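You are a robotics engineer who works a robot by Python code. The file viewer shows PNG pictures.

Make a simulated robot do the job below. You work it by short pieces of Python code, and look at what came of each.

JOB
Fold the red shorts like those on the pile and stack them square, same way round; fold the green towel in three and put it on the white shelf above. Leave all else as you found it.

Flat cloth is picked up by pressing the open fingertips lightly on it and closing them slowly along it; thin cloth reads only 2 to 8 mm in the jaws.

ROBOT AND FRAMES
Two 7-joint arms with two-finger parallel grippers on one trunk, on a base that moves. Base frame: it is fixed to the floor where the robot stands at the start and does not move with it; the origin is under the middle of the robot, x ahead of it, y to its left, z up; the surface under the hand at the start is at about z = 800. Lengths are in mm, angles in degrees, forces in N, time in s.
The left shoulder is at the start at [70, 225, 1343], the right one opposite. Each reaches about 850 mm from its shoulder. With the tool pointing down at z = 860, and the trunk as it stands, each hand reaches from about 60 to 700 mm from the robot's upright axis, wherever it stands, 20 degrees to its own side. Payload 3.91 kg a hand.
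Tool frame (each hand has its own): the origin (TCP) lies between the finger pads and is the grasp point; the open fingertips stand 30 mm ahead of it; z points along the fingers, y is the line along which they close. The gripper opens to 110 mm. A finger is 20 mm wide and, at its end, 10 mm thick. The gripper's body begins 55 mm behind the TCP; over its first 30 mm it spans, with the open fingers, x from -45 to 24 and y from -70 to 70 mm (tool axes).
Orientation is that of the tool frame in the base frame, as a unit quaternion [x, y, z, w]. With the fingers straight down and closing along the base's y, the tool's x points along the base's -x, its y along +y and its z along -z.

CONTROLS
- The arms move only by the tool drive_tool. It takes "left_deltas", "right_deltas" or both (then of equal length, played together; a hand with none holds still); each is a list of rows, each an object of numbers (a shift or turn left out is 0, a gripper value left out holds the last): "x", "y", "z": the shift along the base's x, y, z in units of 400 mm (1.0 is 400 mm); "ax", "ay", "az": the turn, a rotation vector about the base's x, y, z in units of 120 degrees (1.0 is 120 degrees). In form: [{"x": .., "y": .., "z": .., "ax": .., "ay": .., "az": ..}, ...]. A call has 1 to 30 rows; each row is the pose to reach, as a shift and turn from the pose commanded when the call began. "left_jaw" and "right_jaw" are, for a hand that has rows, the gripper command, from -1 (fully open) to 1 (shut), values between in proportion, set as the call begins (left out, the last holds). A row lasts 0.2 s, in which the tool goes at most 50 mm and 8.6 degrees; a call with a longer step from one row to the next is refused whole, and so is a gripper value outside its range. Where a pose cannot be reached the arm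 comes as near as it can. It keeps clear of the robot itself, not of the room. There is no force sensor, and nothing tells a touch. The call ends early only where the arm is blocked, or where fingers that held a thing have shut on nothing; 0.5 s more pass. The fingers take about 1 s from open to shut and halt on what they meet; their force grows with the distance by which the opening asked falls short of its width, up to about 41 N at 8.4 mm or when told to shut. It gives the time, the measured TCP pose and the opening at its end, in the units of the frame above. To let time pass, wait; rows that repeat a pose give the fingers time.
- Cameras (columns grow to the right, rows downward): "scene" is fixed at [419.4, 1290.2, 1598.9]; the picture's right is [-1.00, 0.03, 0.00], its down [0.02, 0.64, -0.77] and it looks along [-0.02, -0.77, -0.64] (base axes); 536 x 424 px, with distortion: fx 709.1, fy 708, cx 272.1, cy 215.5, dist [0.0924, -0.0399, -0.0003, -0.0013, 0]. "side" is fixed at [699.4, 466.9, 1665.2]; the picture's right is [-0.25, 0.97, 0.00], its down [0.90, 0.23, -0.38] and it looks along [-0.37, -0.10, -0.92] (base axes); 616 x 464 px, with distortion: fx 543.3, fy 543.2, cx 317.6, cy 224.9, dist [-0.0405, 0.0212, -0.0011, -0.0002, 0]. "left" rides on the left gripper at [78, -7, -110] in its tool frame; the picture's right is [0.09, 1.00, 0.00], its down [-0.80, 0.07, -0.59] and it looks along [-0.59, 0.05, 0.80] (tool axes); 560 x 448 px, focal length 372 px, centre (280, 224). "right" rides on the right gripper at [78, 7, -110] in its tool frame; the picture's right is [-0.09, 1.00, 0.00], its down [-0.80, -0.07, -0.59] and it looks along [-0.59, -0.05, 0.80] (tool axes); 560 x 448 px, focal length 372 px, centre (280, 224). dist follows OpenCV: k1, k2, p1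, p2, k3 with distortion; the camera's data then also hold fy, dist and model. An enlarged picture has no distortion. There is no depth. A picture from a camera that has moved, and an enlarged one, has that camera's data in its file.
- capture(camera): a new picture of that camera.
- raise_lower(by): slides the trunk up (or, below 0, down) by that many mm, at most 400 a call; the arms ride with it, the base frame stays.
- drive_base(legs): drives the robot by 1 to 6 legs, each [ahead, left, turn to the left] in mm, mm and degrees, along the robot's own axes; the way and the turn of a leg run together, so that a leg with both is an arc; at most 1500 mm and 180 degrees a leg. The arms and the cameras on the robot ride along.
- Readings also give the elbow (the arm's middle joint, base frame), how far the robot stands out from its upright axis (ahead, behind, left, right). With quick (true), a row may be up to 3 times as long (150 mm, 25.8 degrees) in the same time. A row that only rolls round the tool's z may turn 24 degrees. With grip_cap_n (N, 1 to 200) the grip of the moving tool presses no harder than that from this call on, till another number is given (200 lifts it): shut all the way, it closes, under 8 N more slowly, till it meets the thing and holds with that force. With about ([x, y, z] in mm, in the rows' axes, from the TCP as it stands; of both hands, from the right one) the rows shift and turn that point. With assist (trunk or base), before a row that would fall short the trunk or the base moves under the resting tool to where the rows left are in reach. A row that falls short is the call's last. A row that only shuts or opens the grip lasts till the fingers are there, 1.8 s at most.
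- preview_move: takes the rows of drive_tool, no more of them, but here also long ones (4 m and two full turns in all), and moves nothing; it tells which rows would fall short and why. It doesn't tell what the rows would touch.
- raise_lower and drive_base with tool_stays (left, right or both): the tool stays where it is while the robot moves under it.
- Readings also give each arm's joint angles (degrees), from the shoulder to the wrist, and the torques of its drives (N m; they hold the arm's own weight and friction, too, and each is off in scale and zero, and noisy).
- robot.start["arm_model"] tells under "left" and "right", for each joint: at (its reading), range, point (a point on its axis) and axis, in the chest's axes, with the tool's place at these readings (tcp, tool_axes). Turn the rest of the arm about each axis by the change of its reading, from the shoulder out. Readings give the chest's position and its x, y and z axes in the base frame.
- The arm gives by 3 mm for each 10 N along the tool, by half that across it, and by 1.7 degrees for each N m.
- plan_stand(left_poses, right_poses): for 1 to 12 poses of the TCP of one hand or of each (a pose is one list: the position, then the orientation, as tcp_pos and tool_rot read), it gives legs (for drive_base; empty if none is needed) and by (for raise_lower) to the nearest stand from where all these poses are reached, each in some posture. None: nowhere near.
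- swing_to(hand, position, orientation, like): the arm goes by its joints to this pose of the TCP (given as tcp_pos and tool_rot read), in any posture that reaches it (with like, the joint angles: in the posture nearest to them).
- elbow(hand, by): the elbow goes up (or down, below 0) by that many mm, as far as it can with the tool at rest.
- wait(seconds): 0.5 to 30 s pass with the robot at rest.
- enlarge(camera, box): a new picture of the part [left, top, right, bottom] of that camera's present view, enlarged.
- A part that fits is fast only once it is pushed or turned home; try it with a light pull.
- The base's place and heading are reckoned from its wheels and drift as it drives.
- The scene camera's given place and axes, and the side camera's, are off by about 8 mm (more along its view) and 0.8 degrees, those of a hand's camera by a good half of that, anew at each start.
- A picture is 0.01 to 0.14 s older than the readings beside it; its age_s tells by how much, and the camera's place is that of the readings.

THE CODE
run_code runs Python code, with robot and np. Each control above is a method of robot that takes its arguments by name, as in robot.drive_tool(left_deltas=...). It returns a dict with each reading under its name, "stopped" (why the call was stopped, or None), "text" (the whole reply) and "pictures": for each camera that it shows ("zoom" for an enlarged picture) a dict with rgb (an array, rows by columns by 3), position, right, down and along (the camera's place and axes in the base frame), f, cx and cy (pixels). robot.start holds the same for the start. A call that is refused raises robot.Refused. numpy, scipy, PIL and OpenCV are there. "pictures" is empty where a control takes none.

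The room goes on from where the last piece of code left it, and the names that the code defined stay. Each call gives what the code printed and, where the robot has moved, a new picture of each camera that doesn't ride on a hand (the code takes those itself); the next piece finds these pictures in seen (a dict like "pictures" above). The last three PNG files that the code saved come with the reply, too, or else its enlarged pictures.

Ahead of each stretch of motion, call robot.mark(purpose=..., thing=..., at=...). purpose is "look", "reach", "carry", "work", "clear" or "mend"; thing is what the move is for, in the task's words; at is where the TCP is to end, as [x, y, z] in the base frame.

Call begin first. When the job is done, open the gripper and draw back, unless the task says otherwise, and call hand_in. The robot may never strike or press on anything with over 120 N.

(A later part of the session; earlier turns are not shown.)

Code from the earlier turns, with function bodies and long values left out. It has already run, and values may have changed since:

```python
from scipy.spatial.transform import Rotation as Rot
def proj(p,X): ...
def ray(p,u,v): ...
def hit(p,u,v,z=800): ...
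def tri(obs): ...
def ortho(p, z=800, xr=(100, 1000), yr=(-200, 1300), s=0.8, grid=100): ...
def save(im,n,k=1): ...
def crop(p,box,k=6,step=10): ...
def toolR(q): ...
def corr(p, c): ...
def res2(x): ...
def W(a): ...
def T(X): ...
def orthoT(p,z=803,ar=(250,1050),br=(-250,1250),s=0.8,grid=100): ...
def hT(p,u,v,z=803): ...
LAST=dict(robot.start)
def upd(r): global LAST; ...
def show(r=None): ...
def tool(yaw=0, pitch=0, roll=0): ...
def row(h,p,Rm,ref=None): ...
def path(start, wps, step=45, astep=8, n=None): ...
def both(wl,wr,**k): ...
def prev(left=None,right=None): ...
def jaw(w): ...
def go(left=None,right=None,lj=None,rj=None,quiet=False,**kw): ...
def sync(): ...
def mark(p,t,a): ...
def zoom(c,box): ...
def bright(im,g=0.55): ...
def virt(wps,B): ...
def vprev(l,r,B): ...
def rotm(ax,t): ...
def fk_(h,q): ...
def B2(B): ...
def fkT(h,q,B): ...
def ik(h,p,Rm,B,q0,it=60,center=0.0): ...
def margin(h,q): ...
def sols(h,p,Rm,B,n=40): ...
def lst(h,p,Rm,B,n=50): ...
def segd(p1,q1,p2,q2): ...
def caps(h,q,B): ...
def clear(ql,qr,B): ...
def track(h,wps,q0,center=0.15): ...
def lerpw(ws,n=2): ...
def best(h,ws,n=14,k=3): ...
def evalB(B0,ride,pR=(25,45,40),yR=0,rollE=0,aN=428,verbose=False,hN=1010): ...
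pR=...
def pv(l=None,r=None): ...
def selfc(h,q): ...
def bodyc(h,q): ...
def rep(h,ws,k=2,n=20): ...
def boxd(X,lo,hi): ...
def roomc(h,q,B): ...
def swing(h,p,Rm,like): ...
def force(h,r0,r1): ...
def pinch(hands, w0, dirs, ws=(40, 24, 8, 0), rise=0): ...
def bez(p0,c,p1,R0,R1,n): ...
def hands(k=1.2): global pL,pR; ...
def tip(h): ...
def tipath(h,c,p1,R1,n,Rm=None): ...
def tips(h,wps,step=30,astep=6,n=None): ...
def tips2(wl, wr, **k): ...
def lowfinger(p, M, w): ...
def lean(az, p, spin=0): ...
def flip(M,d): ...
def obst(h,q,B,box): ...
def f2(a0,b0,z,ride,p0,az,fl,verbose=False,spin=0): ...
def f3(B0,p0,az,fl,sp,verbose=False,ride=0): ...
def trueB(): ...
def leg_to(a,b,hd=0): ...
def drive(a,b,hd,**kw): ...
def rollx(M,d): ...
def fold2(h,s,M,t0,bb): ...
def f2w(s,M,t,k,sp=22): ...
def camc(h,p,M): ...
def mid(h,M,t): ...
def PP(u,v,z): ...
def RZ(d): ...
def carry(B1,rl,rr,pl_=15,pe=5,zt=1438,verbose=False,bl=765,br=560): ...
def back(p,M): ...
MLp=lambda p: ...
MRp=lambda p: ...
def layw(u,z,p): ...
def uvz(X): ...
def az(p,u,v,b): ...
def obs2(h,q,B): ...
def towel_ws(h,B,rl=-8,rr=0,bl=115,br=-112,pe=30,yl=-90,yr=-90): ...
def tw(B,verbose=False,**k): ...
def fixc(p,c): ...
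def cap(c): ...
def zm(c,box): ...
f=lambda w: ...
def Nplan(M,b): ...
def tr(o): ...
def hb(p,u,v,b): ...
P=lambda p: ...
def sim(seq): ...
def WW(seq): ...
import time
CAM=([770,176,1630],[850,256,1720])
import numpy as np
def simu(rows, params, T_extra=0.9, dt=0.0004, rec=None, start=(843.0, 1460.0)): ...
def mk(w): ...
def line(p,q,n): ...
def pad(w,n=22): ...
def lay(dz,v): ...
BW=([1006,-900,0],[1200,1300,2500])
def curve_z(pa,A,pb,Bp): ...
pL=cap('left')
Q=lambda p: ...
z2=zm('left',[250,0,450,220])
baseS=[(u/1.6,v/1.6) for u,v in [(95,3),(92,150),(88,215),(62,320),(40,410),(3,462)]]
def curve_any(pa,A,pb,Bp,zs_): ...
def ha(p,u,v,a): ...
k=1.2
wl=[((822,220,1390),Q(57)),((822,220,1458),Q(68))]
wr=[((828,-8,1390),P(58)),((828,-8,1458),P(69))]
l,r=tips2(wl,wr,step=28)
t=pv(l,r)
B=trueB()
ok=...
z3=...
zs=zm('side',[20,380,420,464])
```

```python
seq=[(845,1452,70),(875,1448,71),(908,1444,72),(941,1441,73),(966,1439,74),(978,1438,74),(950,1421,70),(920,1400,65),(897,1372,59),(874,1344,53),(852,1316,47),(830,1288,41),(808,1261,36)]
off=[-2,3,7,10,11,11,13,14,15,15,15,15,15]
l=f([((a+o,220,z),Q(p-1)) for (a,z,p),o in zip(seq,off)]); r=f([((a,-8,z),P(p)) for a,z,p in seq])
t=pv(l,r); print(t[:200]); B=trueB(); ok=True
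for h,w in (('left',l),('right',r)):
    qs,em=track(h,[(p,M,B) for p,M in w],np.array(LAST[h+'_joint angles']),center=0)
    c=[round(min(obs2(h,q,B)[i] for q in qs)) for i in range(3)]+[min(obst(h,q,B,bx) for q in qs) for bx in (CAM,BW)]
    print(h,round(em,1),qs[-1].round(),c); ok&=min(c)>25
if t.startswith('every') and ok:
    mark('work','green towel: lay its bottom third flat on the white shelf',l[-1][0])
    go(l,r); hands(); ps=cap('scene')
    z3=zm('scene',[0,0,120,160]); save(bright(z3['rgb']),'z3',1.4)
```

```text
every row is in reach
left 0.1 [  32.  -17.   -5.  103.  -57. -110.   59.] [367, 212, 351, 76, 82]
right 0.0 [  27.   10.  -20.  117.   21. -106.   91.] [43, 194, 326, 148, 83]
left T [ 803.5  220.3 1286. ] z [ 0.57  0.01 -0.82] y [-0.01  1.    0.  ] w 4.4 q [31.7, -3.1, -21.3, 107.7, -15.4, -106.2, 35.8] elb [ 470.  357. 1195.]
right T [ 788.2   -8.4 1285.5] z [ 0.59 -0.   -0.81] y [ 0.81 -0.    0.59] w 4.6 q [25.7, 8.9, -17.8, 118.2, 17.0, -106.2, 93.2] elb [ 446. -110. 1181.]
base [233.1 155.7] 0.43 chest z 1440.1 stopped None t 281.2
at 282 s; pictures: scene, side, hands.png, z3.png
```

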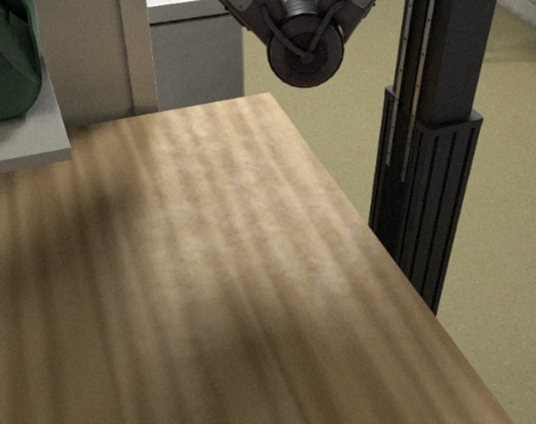

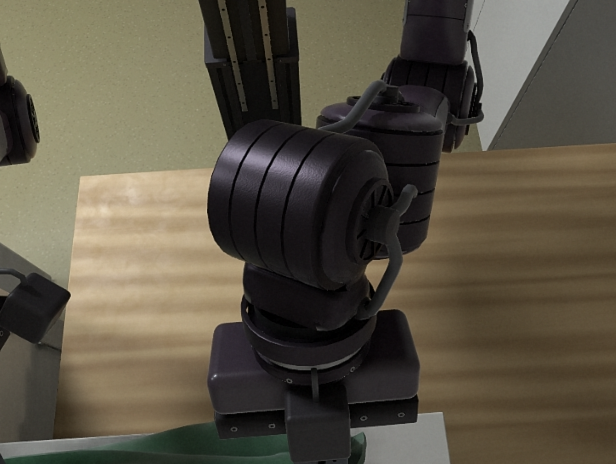

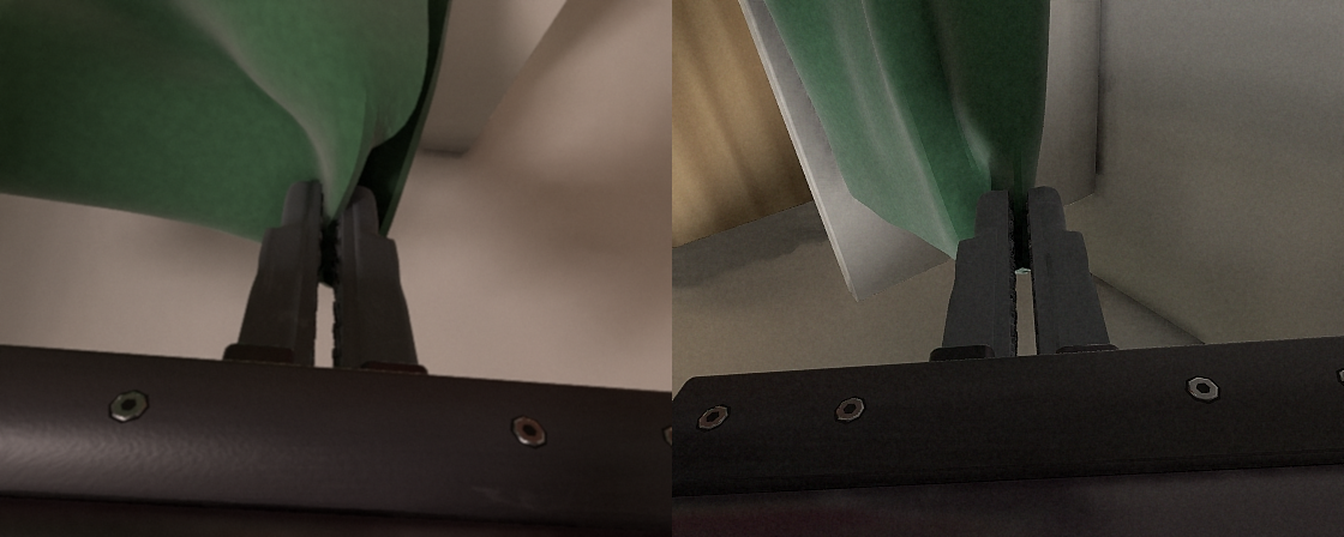

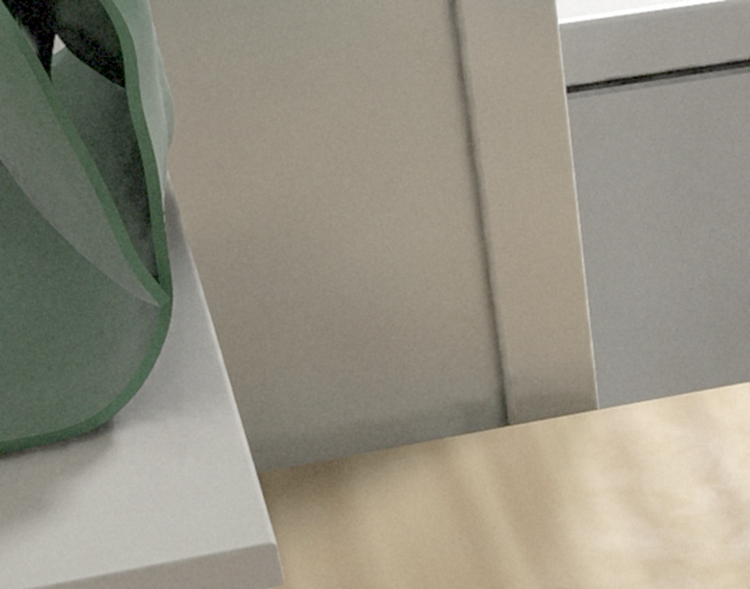

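```python
k=1.2
print('bottom side',[hT(z3,u/1.4,v/1.4,1101)[:2].tolist() for u,v in [(3,447),(90,425)]])
print('base prof',[hb(z3,u/1.4,v/1.4,255)[[0,2]].round().tolist() for u,v in [(3,447),(100,420),(150,365),(168,300),(155,190),(132,90),(115,3)]])
print('flap corner',[hb(z3,163/1.4,305/1.4,b).tolist() for b in (255,265)])
for z in (1110,1125,1140): print(z,'flap edge',[hT(z3,u/1.4,v/1.4,z)[:2].round().tolist() for u,v in [(100,265),(40,202),(2,160)]])
print('R loop',[hT(pR,(u-672)/k,v/k,1118)[:2].tolist() for u,v in [(765,3),(812,100),(852,197)]])
pd=cap('side'); zs=zm('side',[300,404,400,464]); save(bright(zs['rgb']),'zs',1.2)
z4=zm('right',[60,0,380,256]); save(bright(z4['rgb']),'z4',1.7)
```

```text
bottom side [[852.7, 259.5], [823.3, 255.2]]
base prof [[853.0, 1098.0], [820.0, 1102.0], [799.0, 1120.0], [789.0, 1144.0], [785.0, 1184.0], [785.0, 1220.0], [785.0, 1249.0]]
flap corner [[790.5, 255.0, 1142.0], [790.7, 265.0, 1147.4]]
1110 flap edge [[808.0, 158.0], [824.0, 100.0], [835.0, 59.0]]
1125 flap edge [[808.0, 187.0], [824.0, 130.0], [834.0, 90.0]]
1140 flap edge [[808.0, 216.0], [823.0, 161.0], [833.0, 122.0]]
R loop [[777.9, 53.5], [783.6, 9.7], [787.3, -47.2]]
at 283 s; pictures: zs.png, z4.png
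```

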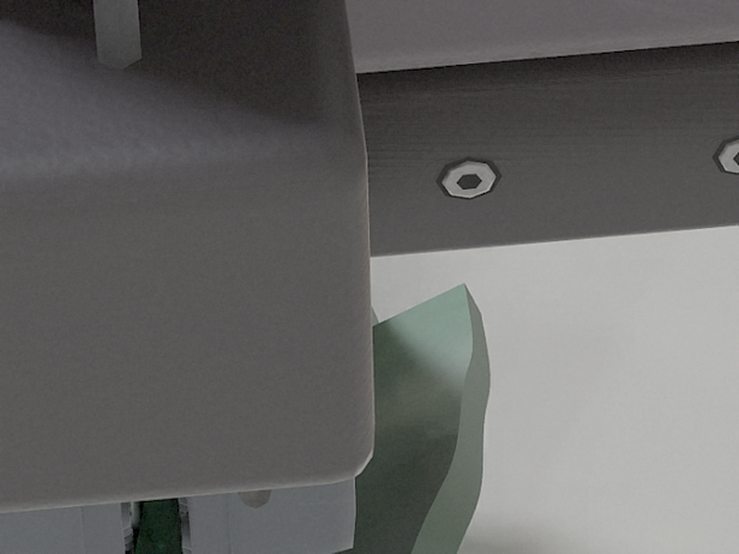

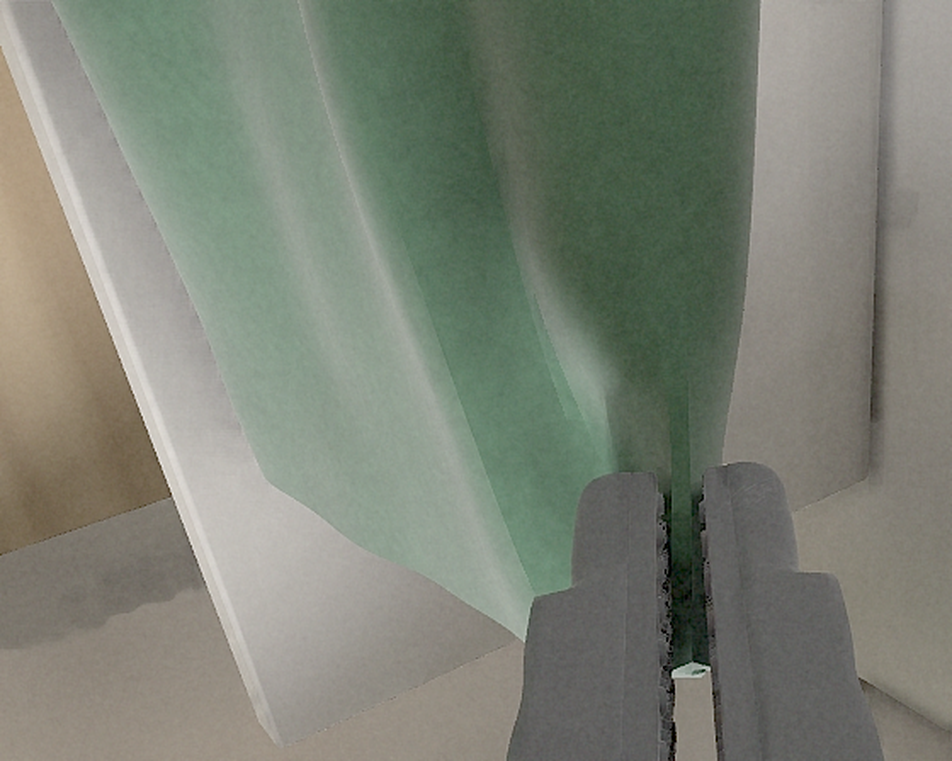

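```python
sl=[(838,1246,30),(853,1228,25),(868,1208,20),(882,1188,15),(895,1168,11)]
sr=[(827,1250,32),(846,1232,27),(864,1211,22),(881,1190,17),(897,1169,13)]
l=f([((a,220+i,z),Q(p)) for i,(a,z,p) in enumerate(sl)]); r=f([((a,-8+i,z),P(p)) for i,(a,z,p) in enumerate(sr)])
t=pv(l,r); print(t[:300])
if t.startswith('every'):
    mark('work','green towel: second fold, on the white shelf',(935,225,1146))
    go(l,r); hands(); ps=cap('scene')
    z3=zm('scene',[0,20,120,160]); save(bright(z3['rgb']),'z3',1.4)
```

```text
every row is in reach
left T [ 886.8  224.2 1198. ] z [ 0.19  0.   -0.98] y [0. 1. 0.] w 4.4 q [46.7, -11.0, -9.7, 67.5, -12.9, -104.7, 26.1] elb [ 525.  321. 1253.]
right T [ 890.4   -4.5 1198.7] z [ 0.23 -0.   -0.97] y [0.97 0.   0.23] w 4.4 q [43.1, -1.6, -11.2, 75.4, 15.0, -105.3, 86.2] elb [ 519.  -56. 1235.]
base [233.1 155.7] 0.43 chest z 1440.1 stopped None t 285.1
at 285 s; pictures: scene, side, hands.png, z3.png
```

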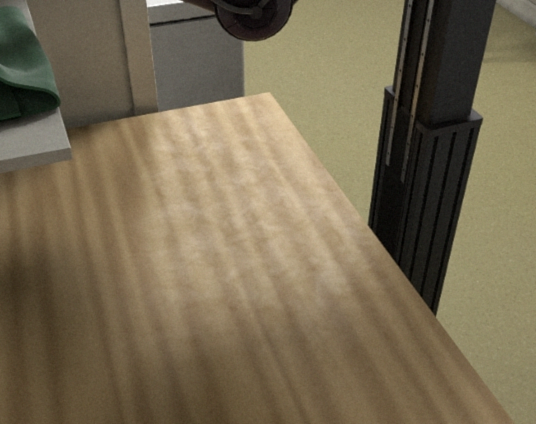

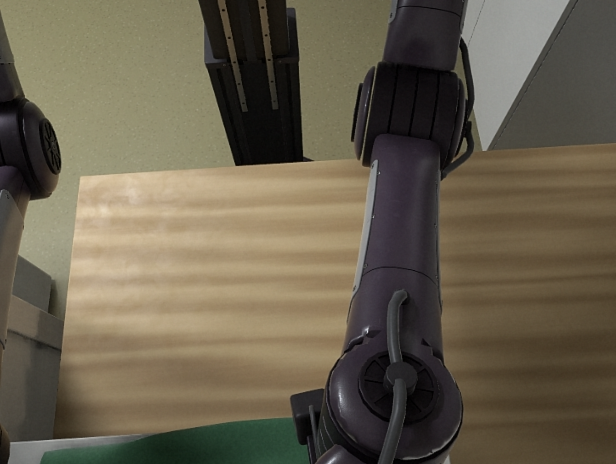

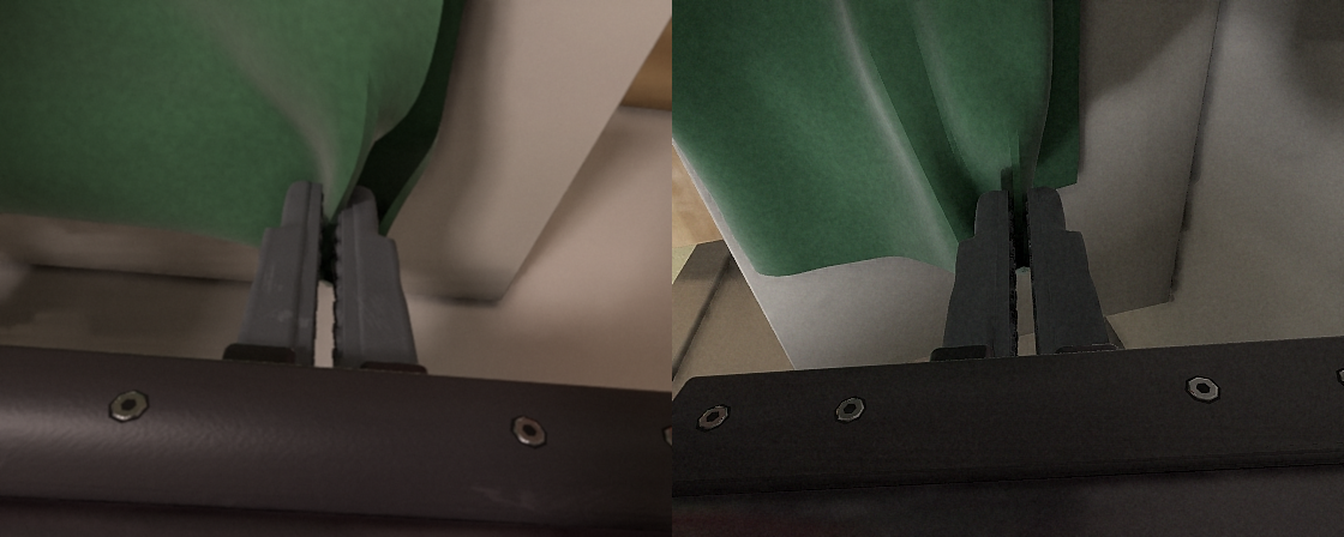

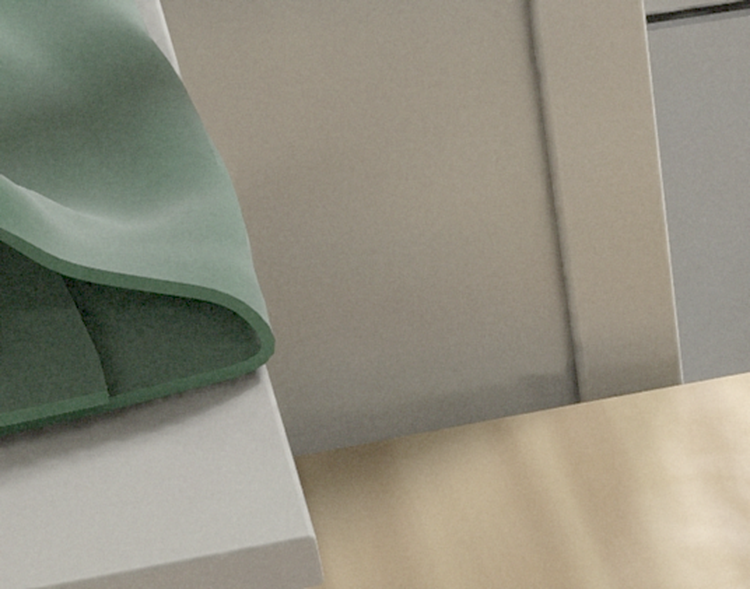

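```python
k=1.2
print('far R',[hT(pR,(u-672)/k,v/k,1101)[:2].tolist() for u,v in [(1080,3),(1079,100),(1077,183),(1062,189)]])
print('loop R',[hT(pR,(u-672)/k,v/k,1112)[:2].tolist() for u,v in [(675,138),(715,200),(758,268)]],'side',[hT(pR,(u-672)/k,v/k,1112)[:2].tolist() for u,v in [(775,276),(890,257)]])
pd=cap('side'); print('loop',[hT(pd,u,v,1112)[:2].tolist() for u,v in [(42,453),(110,445),(170,431),(230,420),(290,417)]])
print('left end',[hT(z3,u/1.4,v/1.4,1103)[:2].tolist() for u,v in [(3,432),(108,400),(255,368)]],hb(z3,273/1.4,345/1.4,252))
z2=zm('left',[130,100,450,300]); save(bright(z2['rgb']),'z2',1.8)
z4=zm('right',[240,0,400,200]); save(bright(z4['rgb']),'z4',1.6)
```

```text
far R [[944.2, 47.5], [944.1, 9.1], [943.4, -32.1], [935.3, -33.9]]
loop R [[782.1, 22.4], [784.4, -3.8], [787.0, -38.9]] side [[792.2, -44.9], [844.6, -46.9]]
loop [[785.3, -43.3], [782.2, 21.1], [773.2, 78.1], [767.0, 135.7], [768.2, 193.6]]
left end [[852.9, 265.7], [821.6, 258.0], [777.1, 254.5]] [ 770.3  252.  1108.4]
at 285 s; pictures: z2.png, z4.png
```

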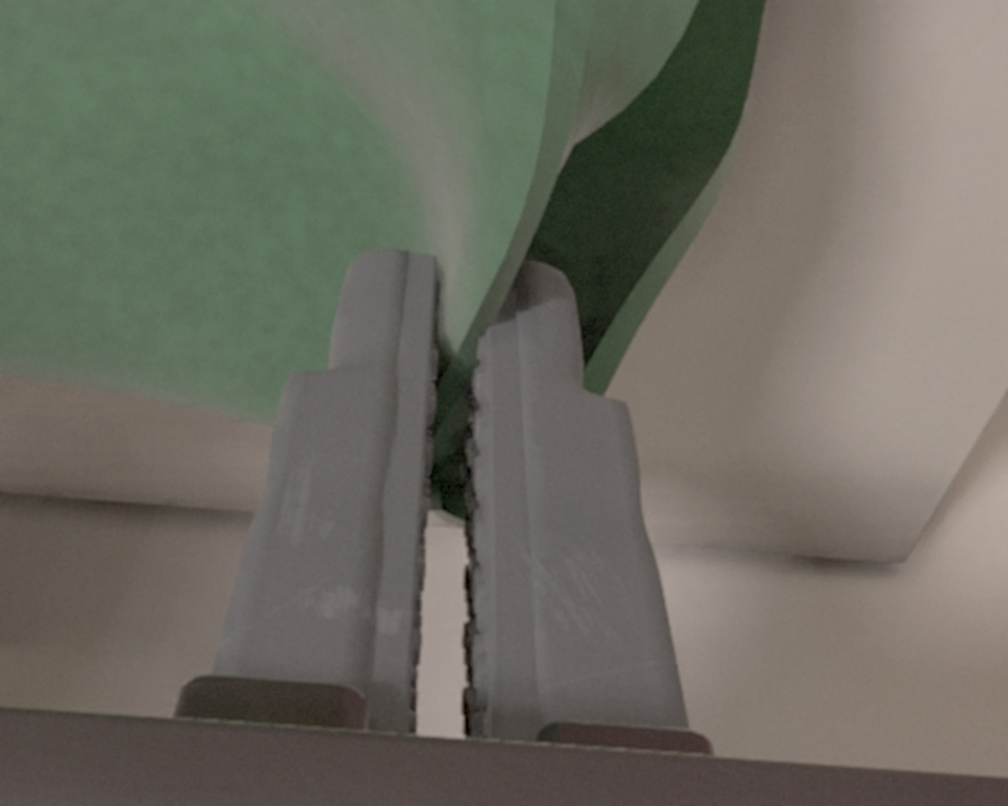

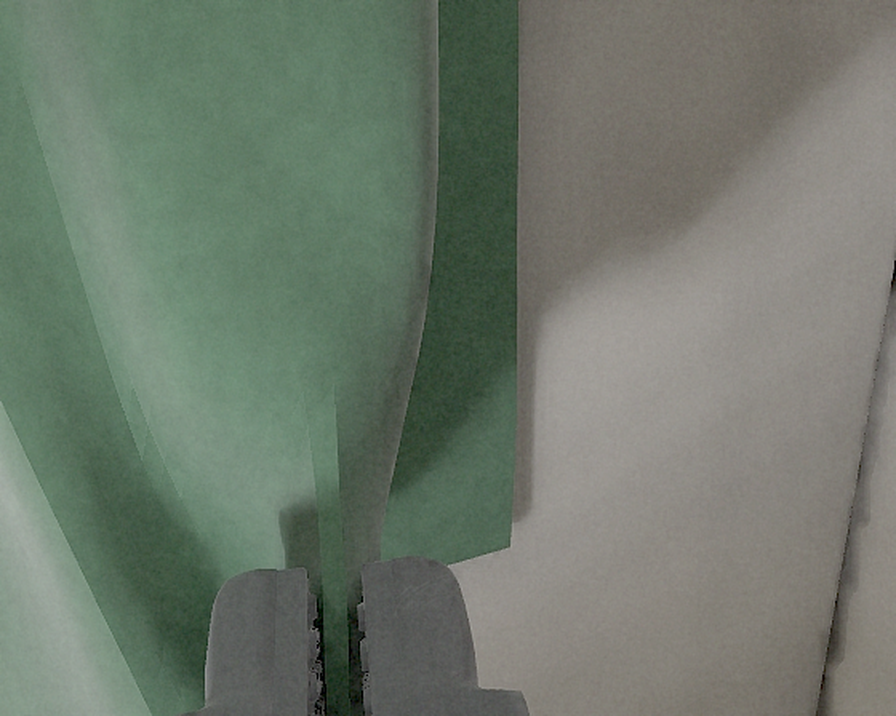

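```python
sl=[(911,1150,11),(926,1134,11),(939,1123,12),(946,1119,12)]
sr=[(913,1151,13),(928,1134,14),(941,1123,15),(948,1119,15)]
l=f([((a,226,z),Q(p)) for a,z,p in sl]); r=f([((a,-3,z),P(p)) for a,z,p in sr])
t=pv(l,r); print(t[:300])
if t.startswith('every'):
    go(l,r); hands(); ps=cap('scene')
    z3=zm('scene',[0,20,120,160]); save(bright(z3['rgb']),'z3',1.4)
```

```text
every row is in reach
left T [ 938.3  226.7 1149.1] z [ 0.21  0.   -0.98] y [-0.  1. -0.] w 4.4 q [54.8, -9.8, -10.5, 46.3, -11.0, -89.7, 25.0] elb [ 551.  327. 1286.]
right T [ 938.8   -4.3 1147.9] z [ 0.26  0.   -0.97] y [0.97 0.   0.26] w 4.4 q [47.8, -4.4, -7.5, 58.3, 14.1, -91.0, 84.9] elb [ 535.  -42. 1254.]
base [233.1 155.7] 0.43 chest z 1440.1 stopped None t 287.2
at 287 s; pictures: scene, side, hands.png, z3.png
```

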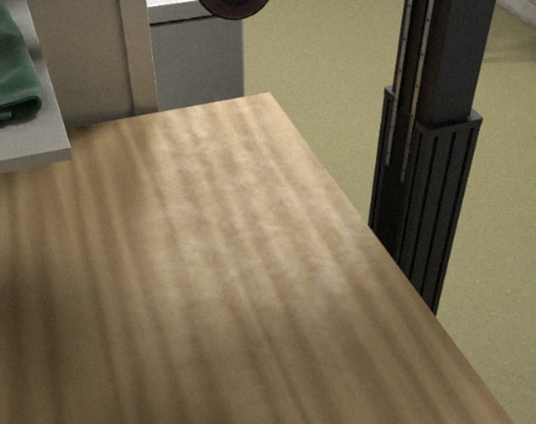

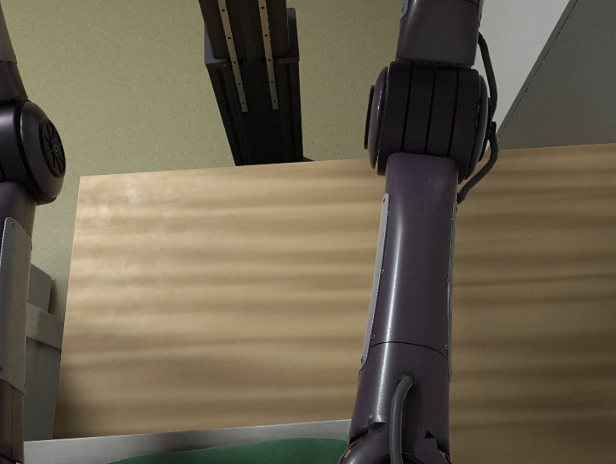

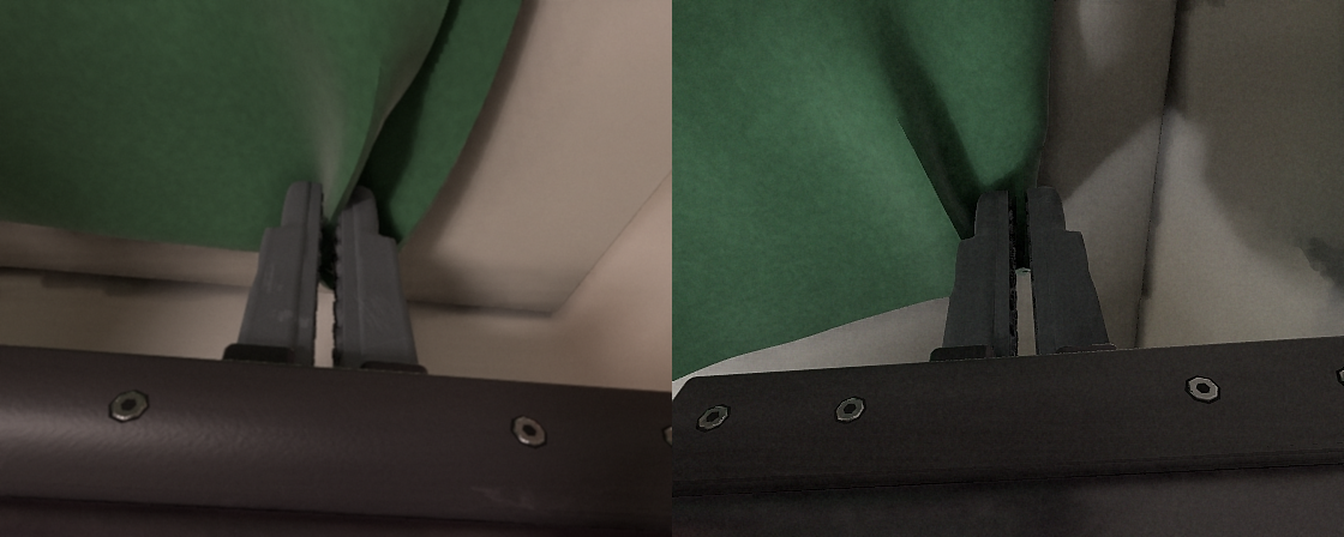

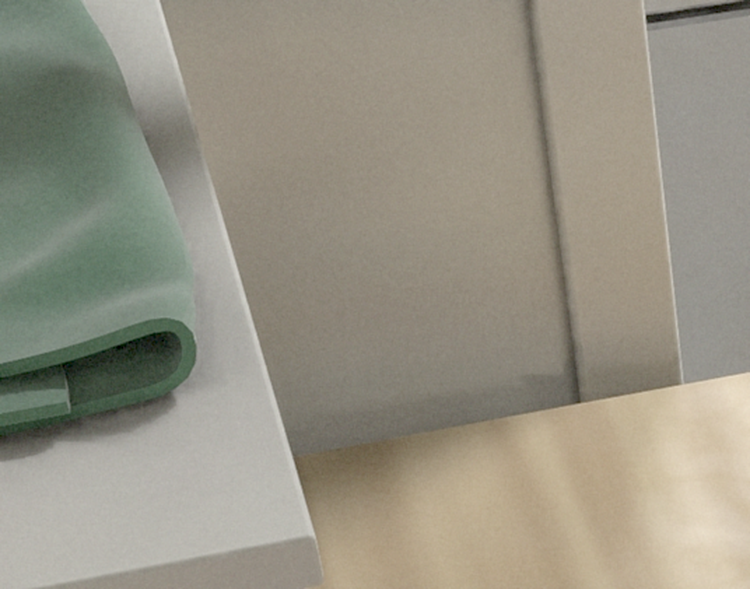

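```python
mark('clear','folded green towel on the white shelf',(915,240,1195))
l=f([((946,b,1119.5),Q(12)) for b in (227,230,235,240)]); r=f([((a,-3,z),P(p)) for a,z,p in [(948,1119,15),(950,1119.5,16),(953,1120,17),(955,1121,18)]])
go(l,r,lj=48,rj=24,quiet=True); print(LAST['left_grip_width'],LAST['right_grip_width'])
if LAST['left_grip_width']>35 and LAST['right_grip_width']>18:
    l=f([((a,b,z),Q(p)) for a,b,z,p in [(945,241,1132,12),(938,241,1152,13),(922,240,1170,15)]]); r=f([((a,-3,z),P(p)) for a,z,p in [(955,1134,18),(947,1154,18),(930,1172,18)]])
    go(l,r); hands(); ps=cap('scene')
    z3=zm('scene',[0,20,120,160]); save(bright(z3['rgb']),'z3',1.2)
```

```text
47.9 24.5
left T [ 912.1  239.7 1199.6] z [ 0.26 -0.   -0.97] y [0. 1. 0.] w 47.9 q [48.7, -9.0, -9.3, 64.6, -12.8, -99.4, 25.0] elb [ 533.  332. 1260.]
right T [ 918.8   -3.4 1201.1] z [ 0.31 -0.   -0.95] y [0.95 0.   0.31] w 24.5 q [45.4, -2.5, -10.7, 71.0, 16.2, -98.6, 84.8] elb [ 527.  -52. 1244.]
base [233.  155.7] 0.43 chest z 1440.1 stopped None t 290.3
at 290 s; pictures: scene, side, hands.png, z3.png
```

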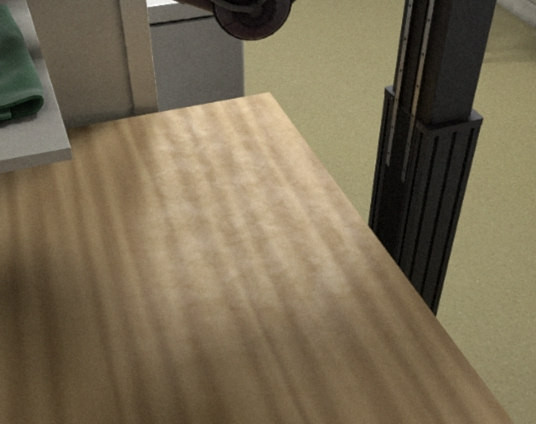

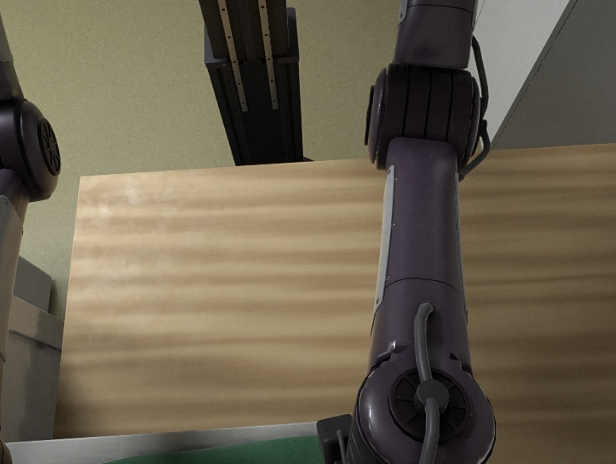

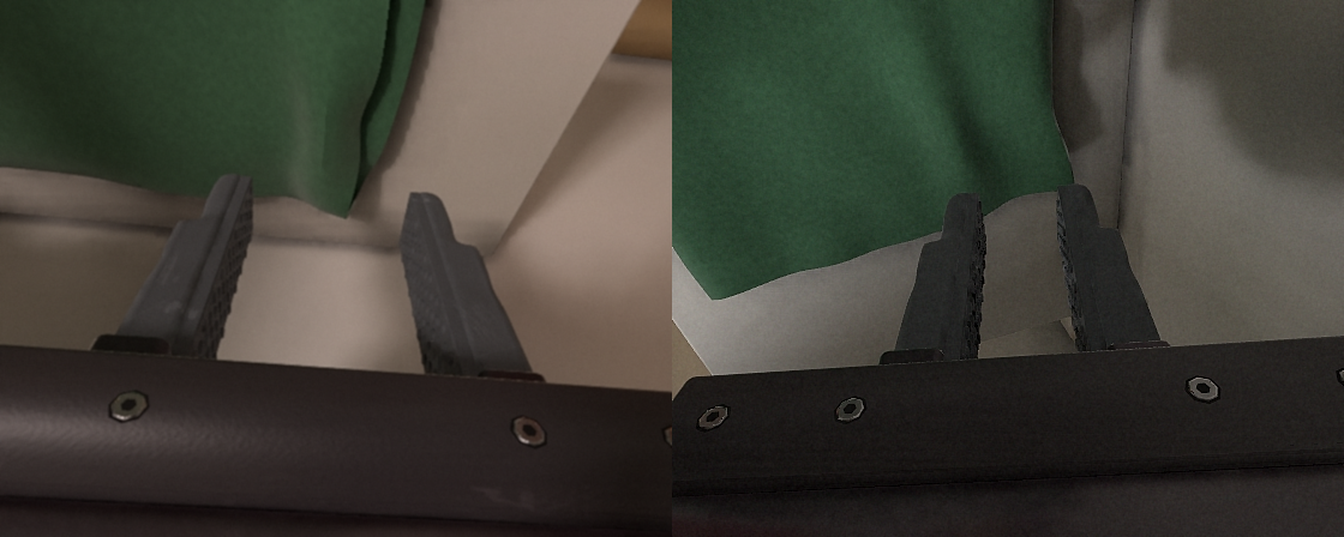

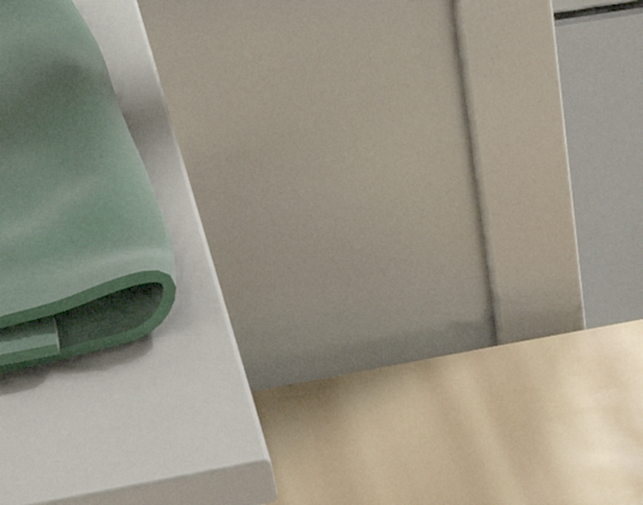

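```python
k=1.2
print('far L',[hT(pL,u/k,v/k,1113)[:2].round().tolist() for u,v in [(3,168),(100,180),(195,196),(290,197),(346,217)]])
print('side L top',[hT(pL,u/k,v/k,1115)[:2].round().tolist() for u,v in [(388,3),(380,70),(360,130)]],'flap',[hT(pL,u/k,v/k,1104)[:2].round().tolist() for u,v in [(425,3),(405,90),(378,165)]])
print('far R',[hT(pR,(u-672)/k,v/k,1113)[:2].round().tolist() for u,v in [(1053,3),(1053,100),(1072,180)]],'side R',[hT(pR,(u-672)/k,v/k,1108)[:2].round().tolist() for u,v in [(714,298),(800,271),(925,238),(1020,197)]])
pd=cap('side'); print('near',[hT(pd,u,v,1110)[:2].round().tolist() for u,v in [(105,463),(170,454),(240,444),(310,436)]],hb(z3,175/1.2,290/1.2,255))
```

```text
far L [[964.0, 90.0], [966.0, 133.0], [972.0, 177.0], [967.0, 222.0], [978.0, 251.0]]
side L top [[877.0, 254.0], [900.0, 255.0], [926.0, 251.0]] flap [[880.0, 268.0], [912.0, 268.0], [951.0, 263.0]]
far R [[967.0, 51.0], [966.0, 14.0], [975.0, -26.0]] side R [[801.0, -46.0], [839.0, -43.0], [899.0, -42.0], [949.0, -31.0]]
near [[798.0, 17.0], [794.0, 78.0], [789.0, 145.0], [787.0, 212.0]] [ 790.   255.  1116.5]
at 290 s; pictures: none, as the robot has not moved
```

```python
ML_=tool(-66,24,-30)
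wl=[((880,290,1185),tool(-25,20,-12)),((805,365,1170),ML_)]
wr=[((880,-3,1195),P(23)),((780,-3,1205),P(33))]
l,r=tips2(wl,wr,step=32,astep=8)
c=l[-1][0]+ML_@np.array([78,-7,-110]); ax=ML_@np.array([[0.09,1,0],[-0.8,0.07,-0.59],[-0.59,0.05,0.8]]).T
for X in [(790,260,1110),(880,262,1110),(975,255,1110)]:
    d=ax.T@(np.array(X)-c); print((280+372*d[0]/d[2]).round(),(224+372*d[1]/d[2]).round())
t=pv(l,r); print(len(l),c.round(),t[:300]); B=trueB(); ok=True
for h,w in (('left',l),('right',r)):
    qs,em=track(h,[(p,M,B) for p,M in w],np.array(LAST[h+'_joint angles']),center=0)
    cc=[round(min(obs2(h,q,B)[i] for q in qs)) for i in range(3)]; print(h,round(em,1),qs[-1].round(),cc); ok&=min(cc)>25
if t.startswith('every') and ok:
    mark('clear','folded green towel on the white shelf',l[-1][0])
    go(l,r,lj=100,rj=70); pL=cap('left'); save(bright(pL['rgb'])[::-1].copy(),'l',1.8)
```

```text
160.0 146.0
273.0 172.0
349.0 194.0
9 [ 713.  480. 1233.] left hand would fall short: row 3, 4, 5, 6, 7, 8, 9 (row 3: the arm would meet the robot's body; short by 18.0 mm and 6.0 degrees; another posture of the arm reaches the last pose; with assist the robot looks for a place from which the rows are in reach)
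left 35.3 [  29.  -23.   31.  105.    6. -108.  -89.] [404, 131, 346]
right 0.0 [  18.   12.  -22.  120.   22. -102.   93.] [103, 129, 306]
at 290 s; pictures: scene, side
```

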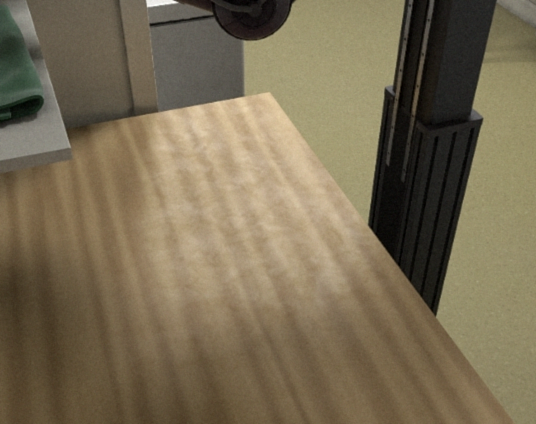

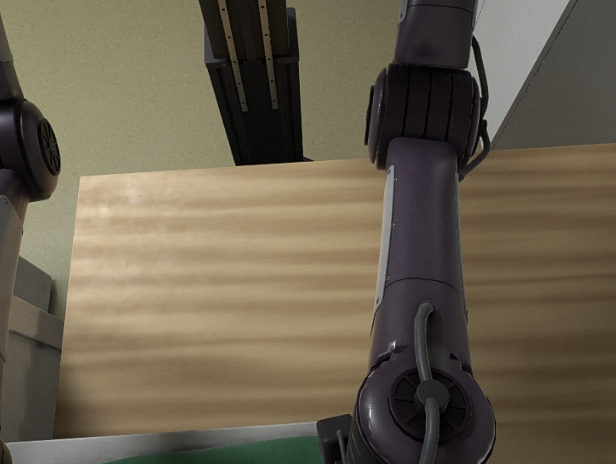

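```python
done=False
for ML_,wl0,end in [(tool(-75,24,-30),[((880,265,1190),tool(-45,22,0))],(815,360,1170)),
                (tool(-85,24,-32),[((880,255,1190),tool(-55,22,0))],(830,355,1170)),
                (tool(-90,20,-35),[((885,250,1190),tool(-70,20,0))],(850,350,1168))]:
    wl=wl0+[(end,ML_)]
    l,r=tips2(wl,wr,step=32,astep=8)
    t=pv(l,r); print(len(l),t[:200])
    if t.startswith('every'):
        B=trueB(); ok=True
        for h,w in (('left',l),('right',r)):
            qs,em=track(h,[(p,M,B) for p,M in w],np.array(LAST[h+'_joint angles']),center=0)
            cc=[round(min(obs2(h,q,B)[i] for q in qs)) for i in range(3)]; print(h,round(em,1),qs[-1].round(),cc); ok&=min(cc)>25
        if ok:
            mark('clear','folded green towel on the white shelf',l[-1][0])
            go(l,r,lj=100,rj=70); pL=cap('left'); save(bright(pL['rgb'])[::-1].copy(),'l',1.8); done=True; break
print(done)
```

```text
11 left hand would fall short: row 4, 5, 6, 7, 8, 9, 10, 11 (row 4: the arm would meet the robot's body; short by 9.0 mm and 8.0 degrees; another posture of the arm reaches the last pose; with assist the
12 left hand would fall short: row 4, 5, 6, 7, 8, 9, 10, 11, 12 (row 4: the arm would meet the robot's body; short by 7.0 mm and 8.0 degrees; another posture of the arm reaches the last pose; with assist
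14 left hand would fall short: row 4, 5, 6, 7, 8, 9, 10, 11, 12, 13, 14 (row 4: the arm would meet the robot's body; short by 3.0 mm and 4.0 degrees; another posture of the arm reaches the last pose; wit
False
at 290 s; pictures: scene, side
```

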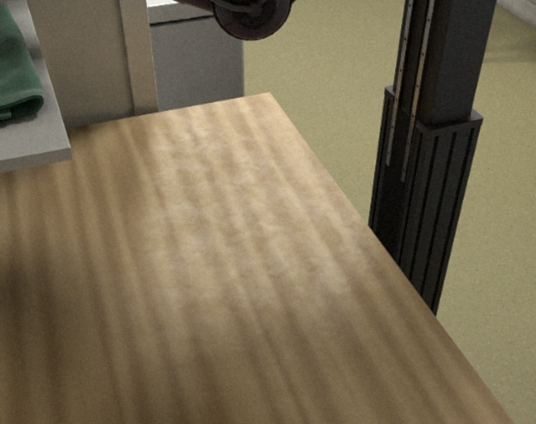

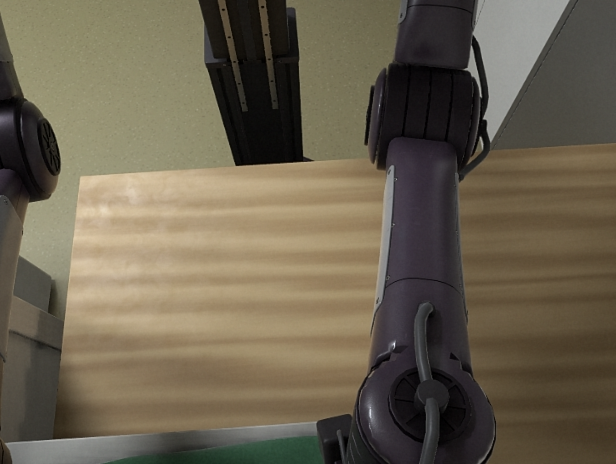

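```python
Rz=lambda d:Rot.from_euler('z',d,degrees=True).as_matrix()
done=False
for az,p,end in [(-50,42,(800,365,1185)),(-45,45,(790,350,1185)),(-35,45,(770,340,1185))]:
    wl=[((880,275,1185),Rz(az*0.3)@Q(30)),(end,Rz(az)@Q(p))]
    l,r=tips2(wl,wr,step=32,astep=8)
    t=pv(l,r); print(len(l),t[:200])
    if t.startswith('every'):
        B=trueB(); ok=True
        for h,w in (('left',l),('right',r)):
            qs,em=track(h,[(p_,M,B) for p_,M in w],np.array(LAST[h+'_joint angles']),center=0)
            cc=[round(min(obs2(h,q,B)[i] for q in qs)) for i in range(3)]; print(h,round(em,1),qs[-1].round(),cc); ok&=min(cc)>25
        if ok:
            mark('clear','folded green towel on the white shelf',l[-1][0])
            go(l,r,lj=100,rj=70); pL=cap('left'); save(bright(pL['rgb'])[::-1].copy(),'l',1.8); done=True; break
print(done)
```

```text
8 left hand would fall short: row 4, 5, 6, 7, 8 (row 4: the arm would meet the robot's body; short by 25.0 mm and 7.0 degrees; another posture of the arm reaches the last pose; with assist the robot loo
8 left hand would fall short: row 4, 5, 6, 7, 8 (row 4: the arm would meet the robot's body; short by 16.0 mm and 4.0 degrees; another posture of the arm reaches the last pose; with assist the robot loo
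7 left hand would fall short: row 4 (row 4: the arm would meet the robot's body; short by 14.0 mm and 3.0 degrees; another posture of the arm reaches the last pose; with assist the robot looks for a pla
False
at 290 s; pictures: scene, side
```

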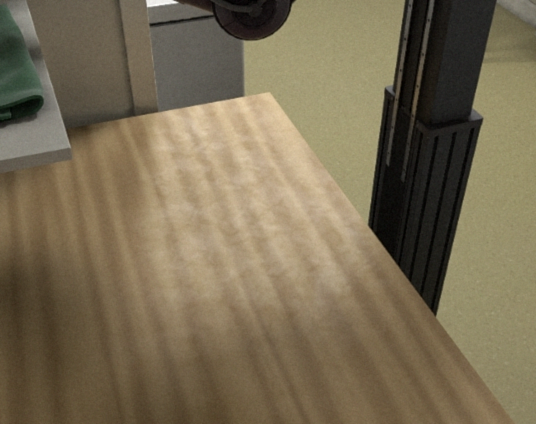

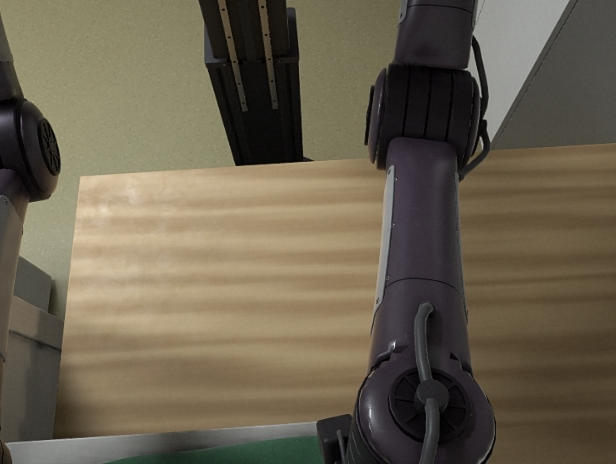

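```python
done=False
for p0,az,p,end in [(38,-40,55,(800,360,1190)),(45,-35,58,(790,350,1190)),(50,-30,62,(780,345,1190))]:
    wl=[((885,265,1180),Q(p0)),(end,Rz(az)@Q(p))]
    l,r=tips2(wl,wr,step=32,astep=8)
    t=pv(l,r); print(len(l),t[:200])
    if t.startswith('every'):
        B=trueB(); ok=True
        camz=min((p_+M@np.array([80,-7,-112]))[2] for p_,M in l); print('camera lowest',camz.round()); ok&=camz>1150
        for h,w in (('left',l),('right',r)):
            qs,em=track(h,[(p_,M,B) for p_,M in w],np.array(LAST[h+'_joint angles']),center=0)
            cc=[round(min(obs2(h,q,B)[i] for q in qs)) for i in range(3)]; print(h,round(em,1),qs[-1].round(),cc); ok&=min(cc)>25
        if ok:
            mark('clear','folded green towel on the white shelf',l[-1][0])
            go(l,r,lj=100,rj=70); pL=cap('left'); save(bright(pL['rgb'])[::-1].copy(),'l',1.8); done=True; break
print(done)
```

```text
9 every row is in reach
camera lowest 1206.0
left 242.7 [  27.  -23.   25.  110.   64. -108. -123.] [395, 120, 304]
right 0.0 [  18.   12.  -22.  120.   22. -102.   93.] [103, 130, 306]
left T [ 778.2  377.1 1207.7] z [ 0.63 -0.52 -0.58] y [0.64 0.77 0.  ] w 99.6 q [12.5, 37.4, 4.4, 110.0, -70.3, -21.3, 55.2] elb [ 367.  564. 1213.]
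right T [ 761.    -3.2 1231.4] z [ 0.55 -0.   -0.84] y [0.84 0.   0.55] w 69.5 q [17.1, 11.7, -20.7, 121.0, 21.7, -102.5, 92.0] elb [ 406. -123. 1164.]
base [233.1 155.7] 0.43 chest z 1440.7 stopped None t 294.1
True
at 294 s; pictures: scene, side, l.png
```

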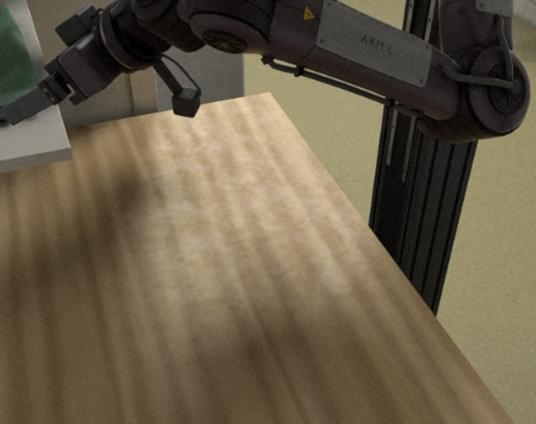

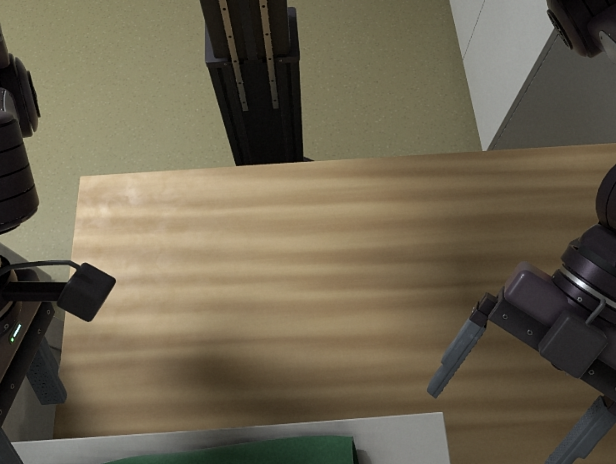

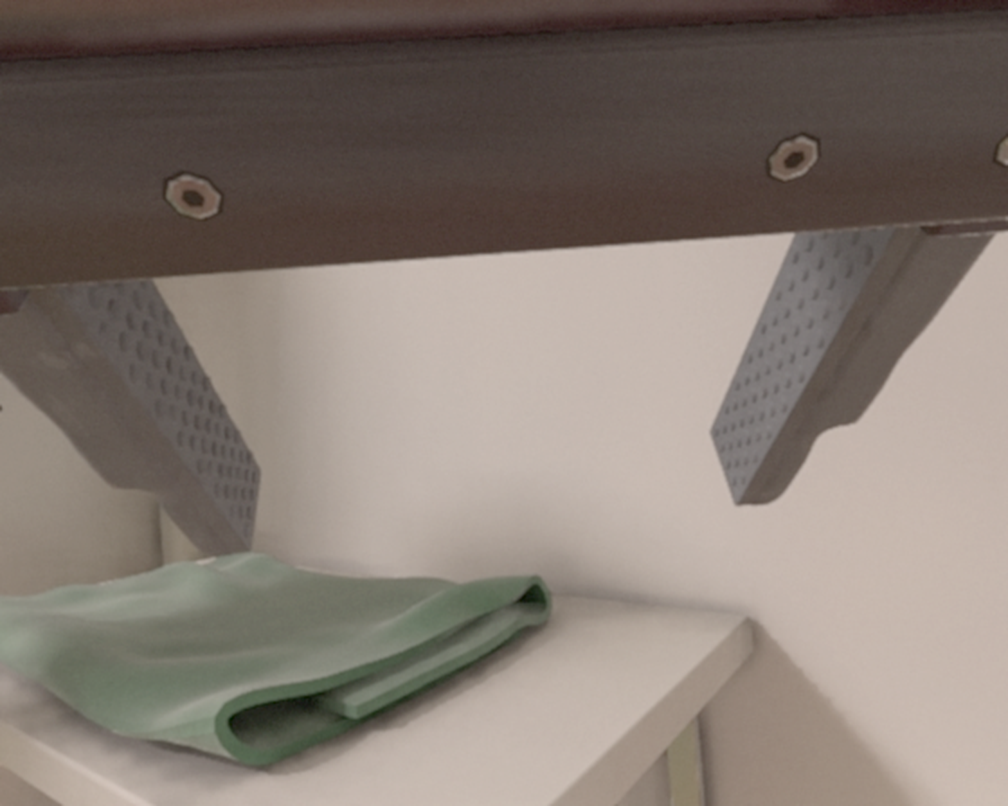

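```python
z2=zm('left',[90,0,330,170]); save(bright(z2['rgb'])[::-1].copy(),'z2',2)
mark('clear','folded green towel on the white shelf',(640,377,1208))
drive(95,152,0.43); show()
pd=cap('side'); ps=cap('scene'); hands()
```

```text
left T [ 644.3  373.8 1208.5] z [ 0.63 -0.52 -0.57] y [0.64 0.77 0.  ] w 99.6 q [12.6, 37.3, 4.5, 109.9, -70.2, -21.2, 55.1] elb [ 235.  560. 1213.]
right T [ 627.2   -6.5 1231.6] z [ 0.55 -0.   -0.84] y [0.84 0.   0.55] w 69.5 q [17.1, 11.6, -20.7, 120.8, 21.7, -102.4, 92.0] elb [ 273. -126. 1164.]
base [ 97.1 148.1] 0.33 chest z 1440.6 stopped None t 296.0
at 296 s; pictures: scene, side, z2.png, hands.png
```

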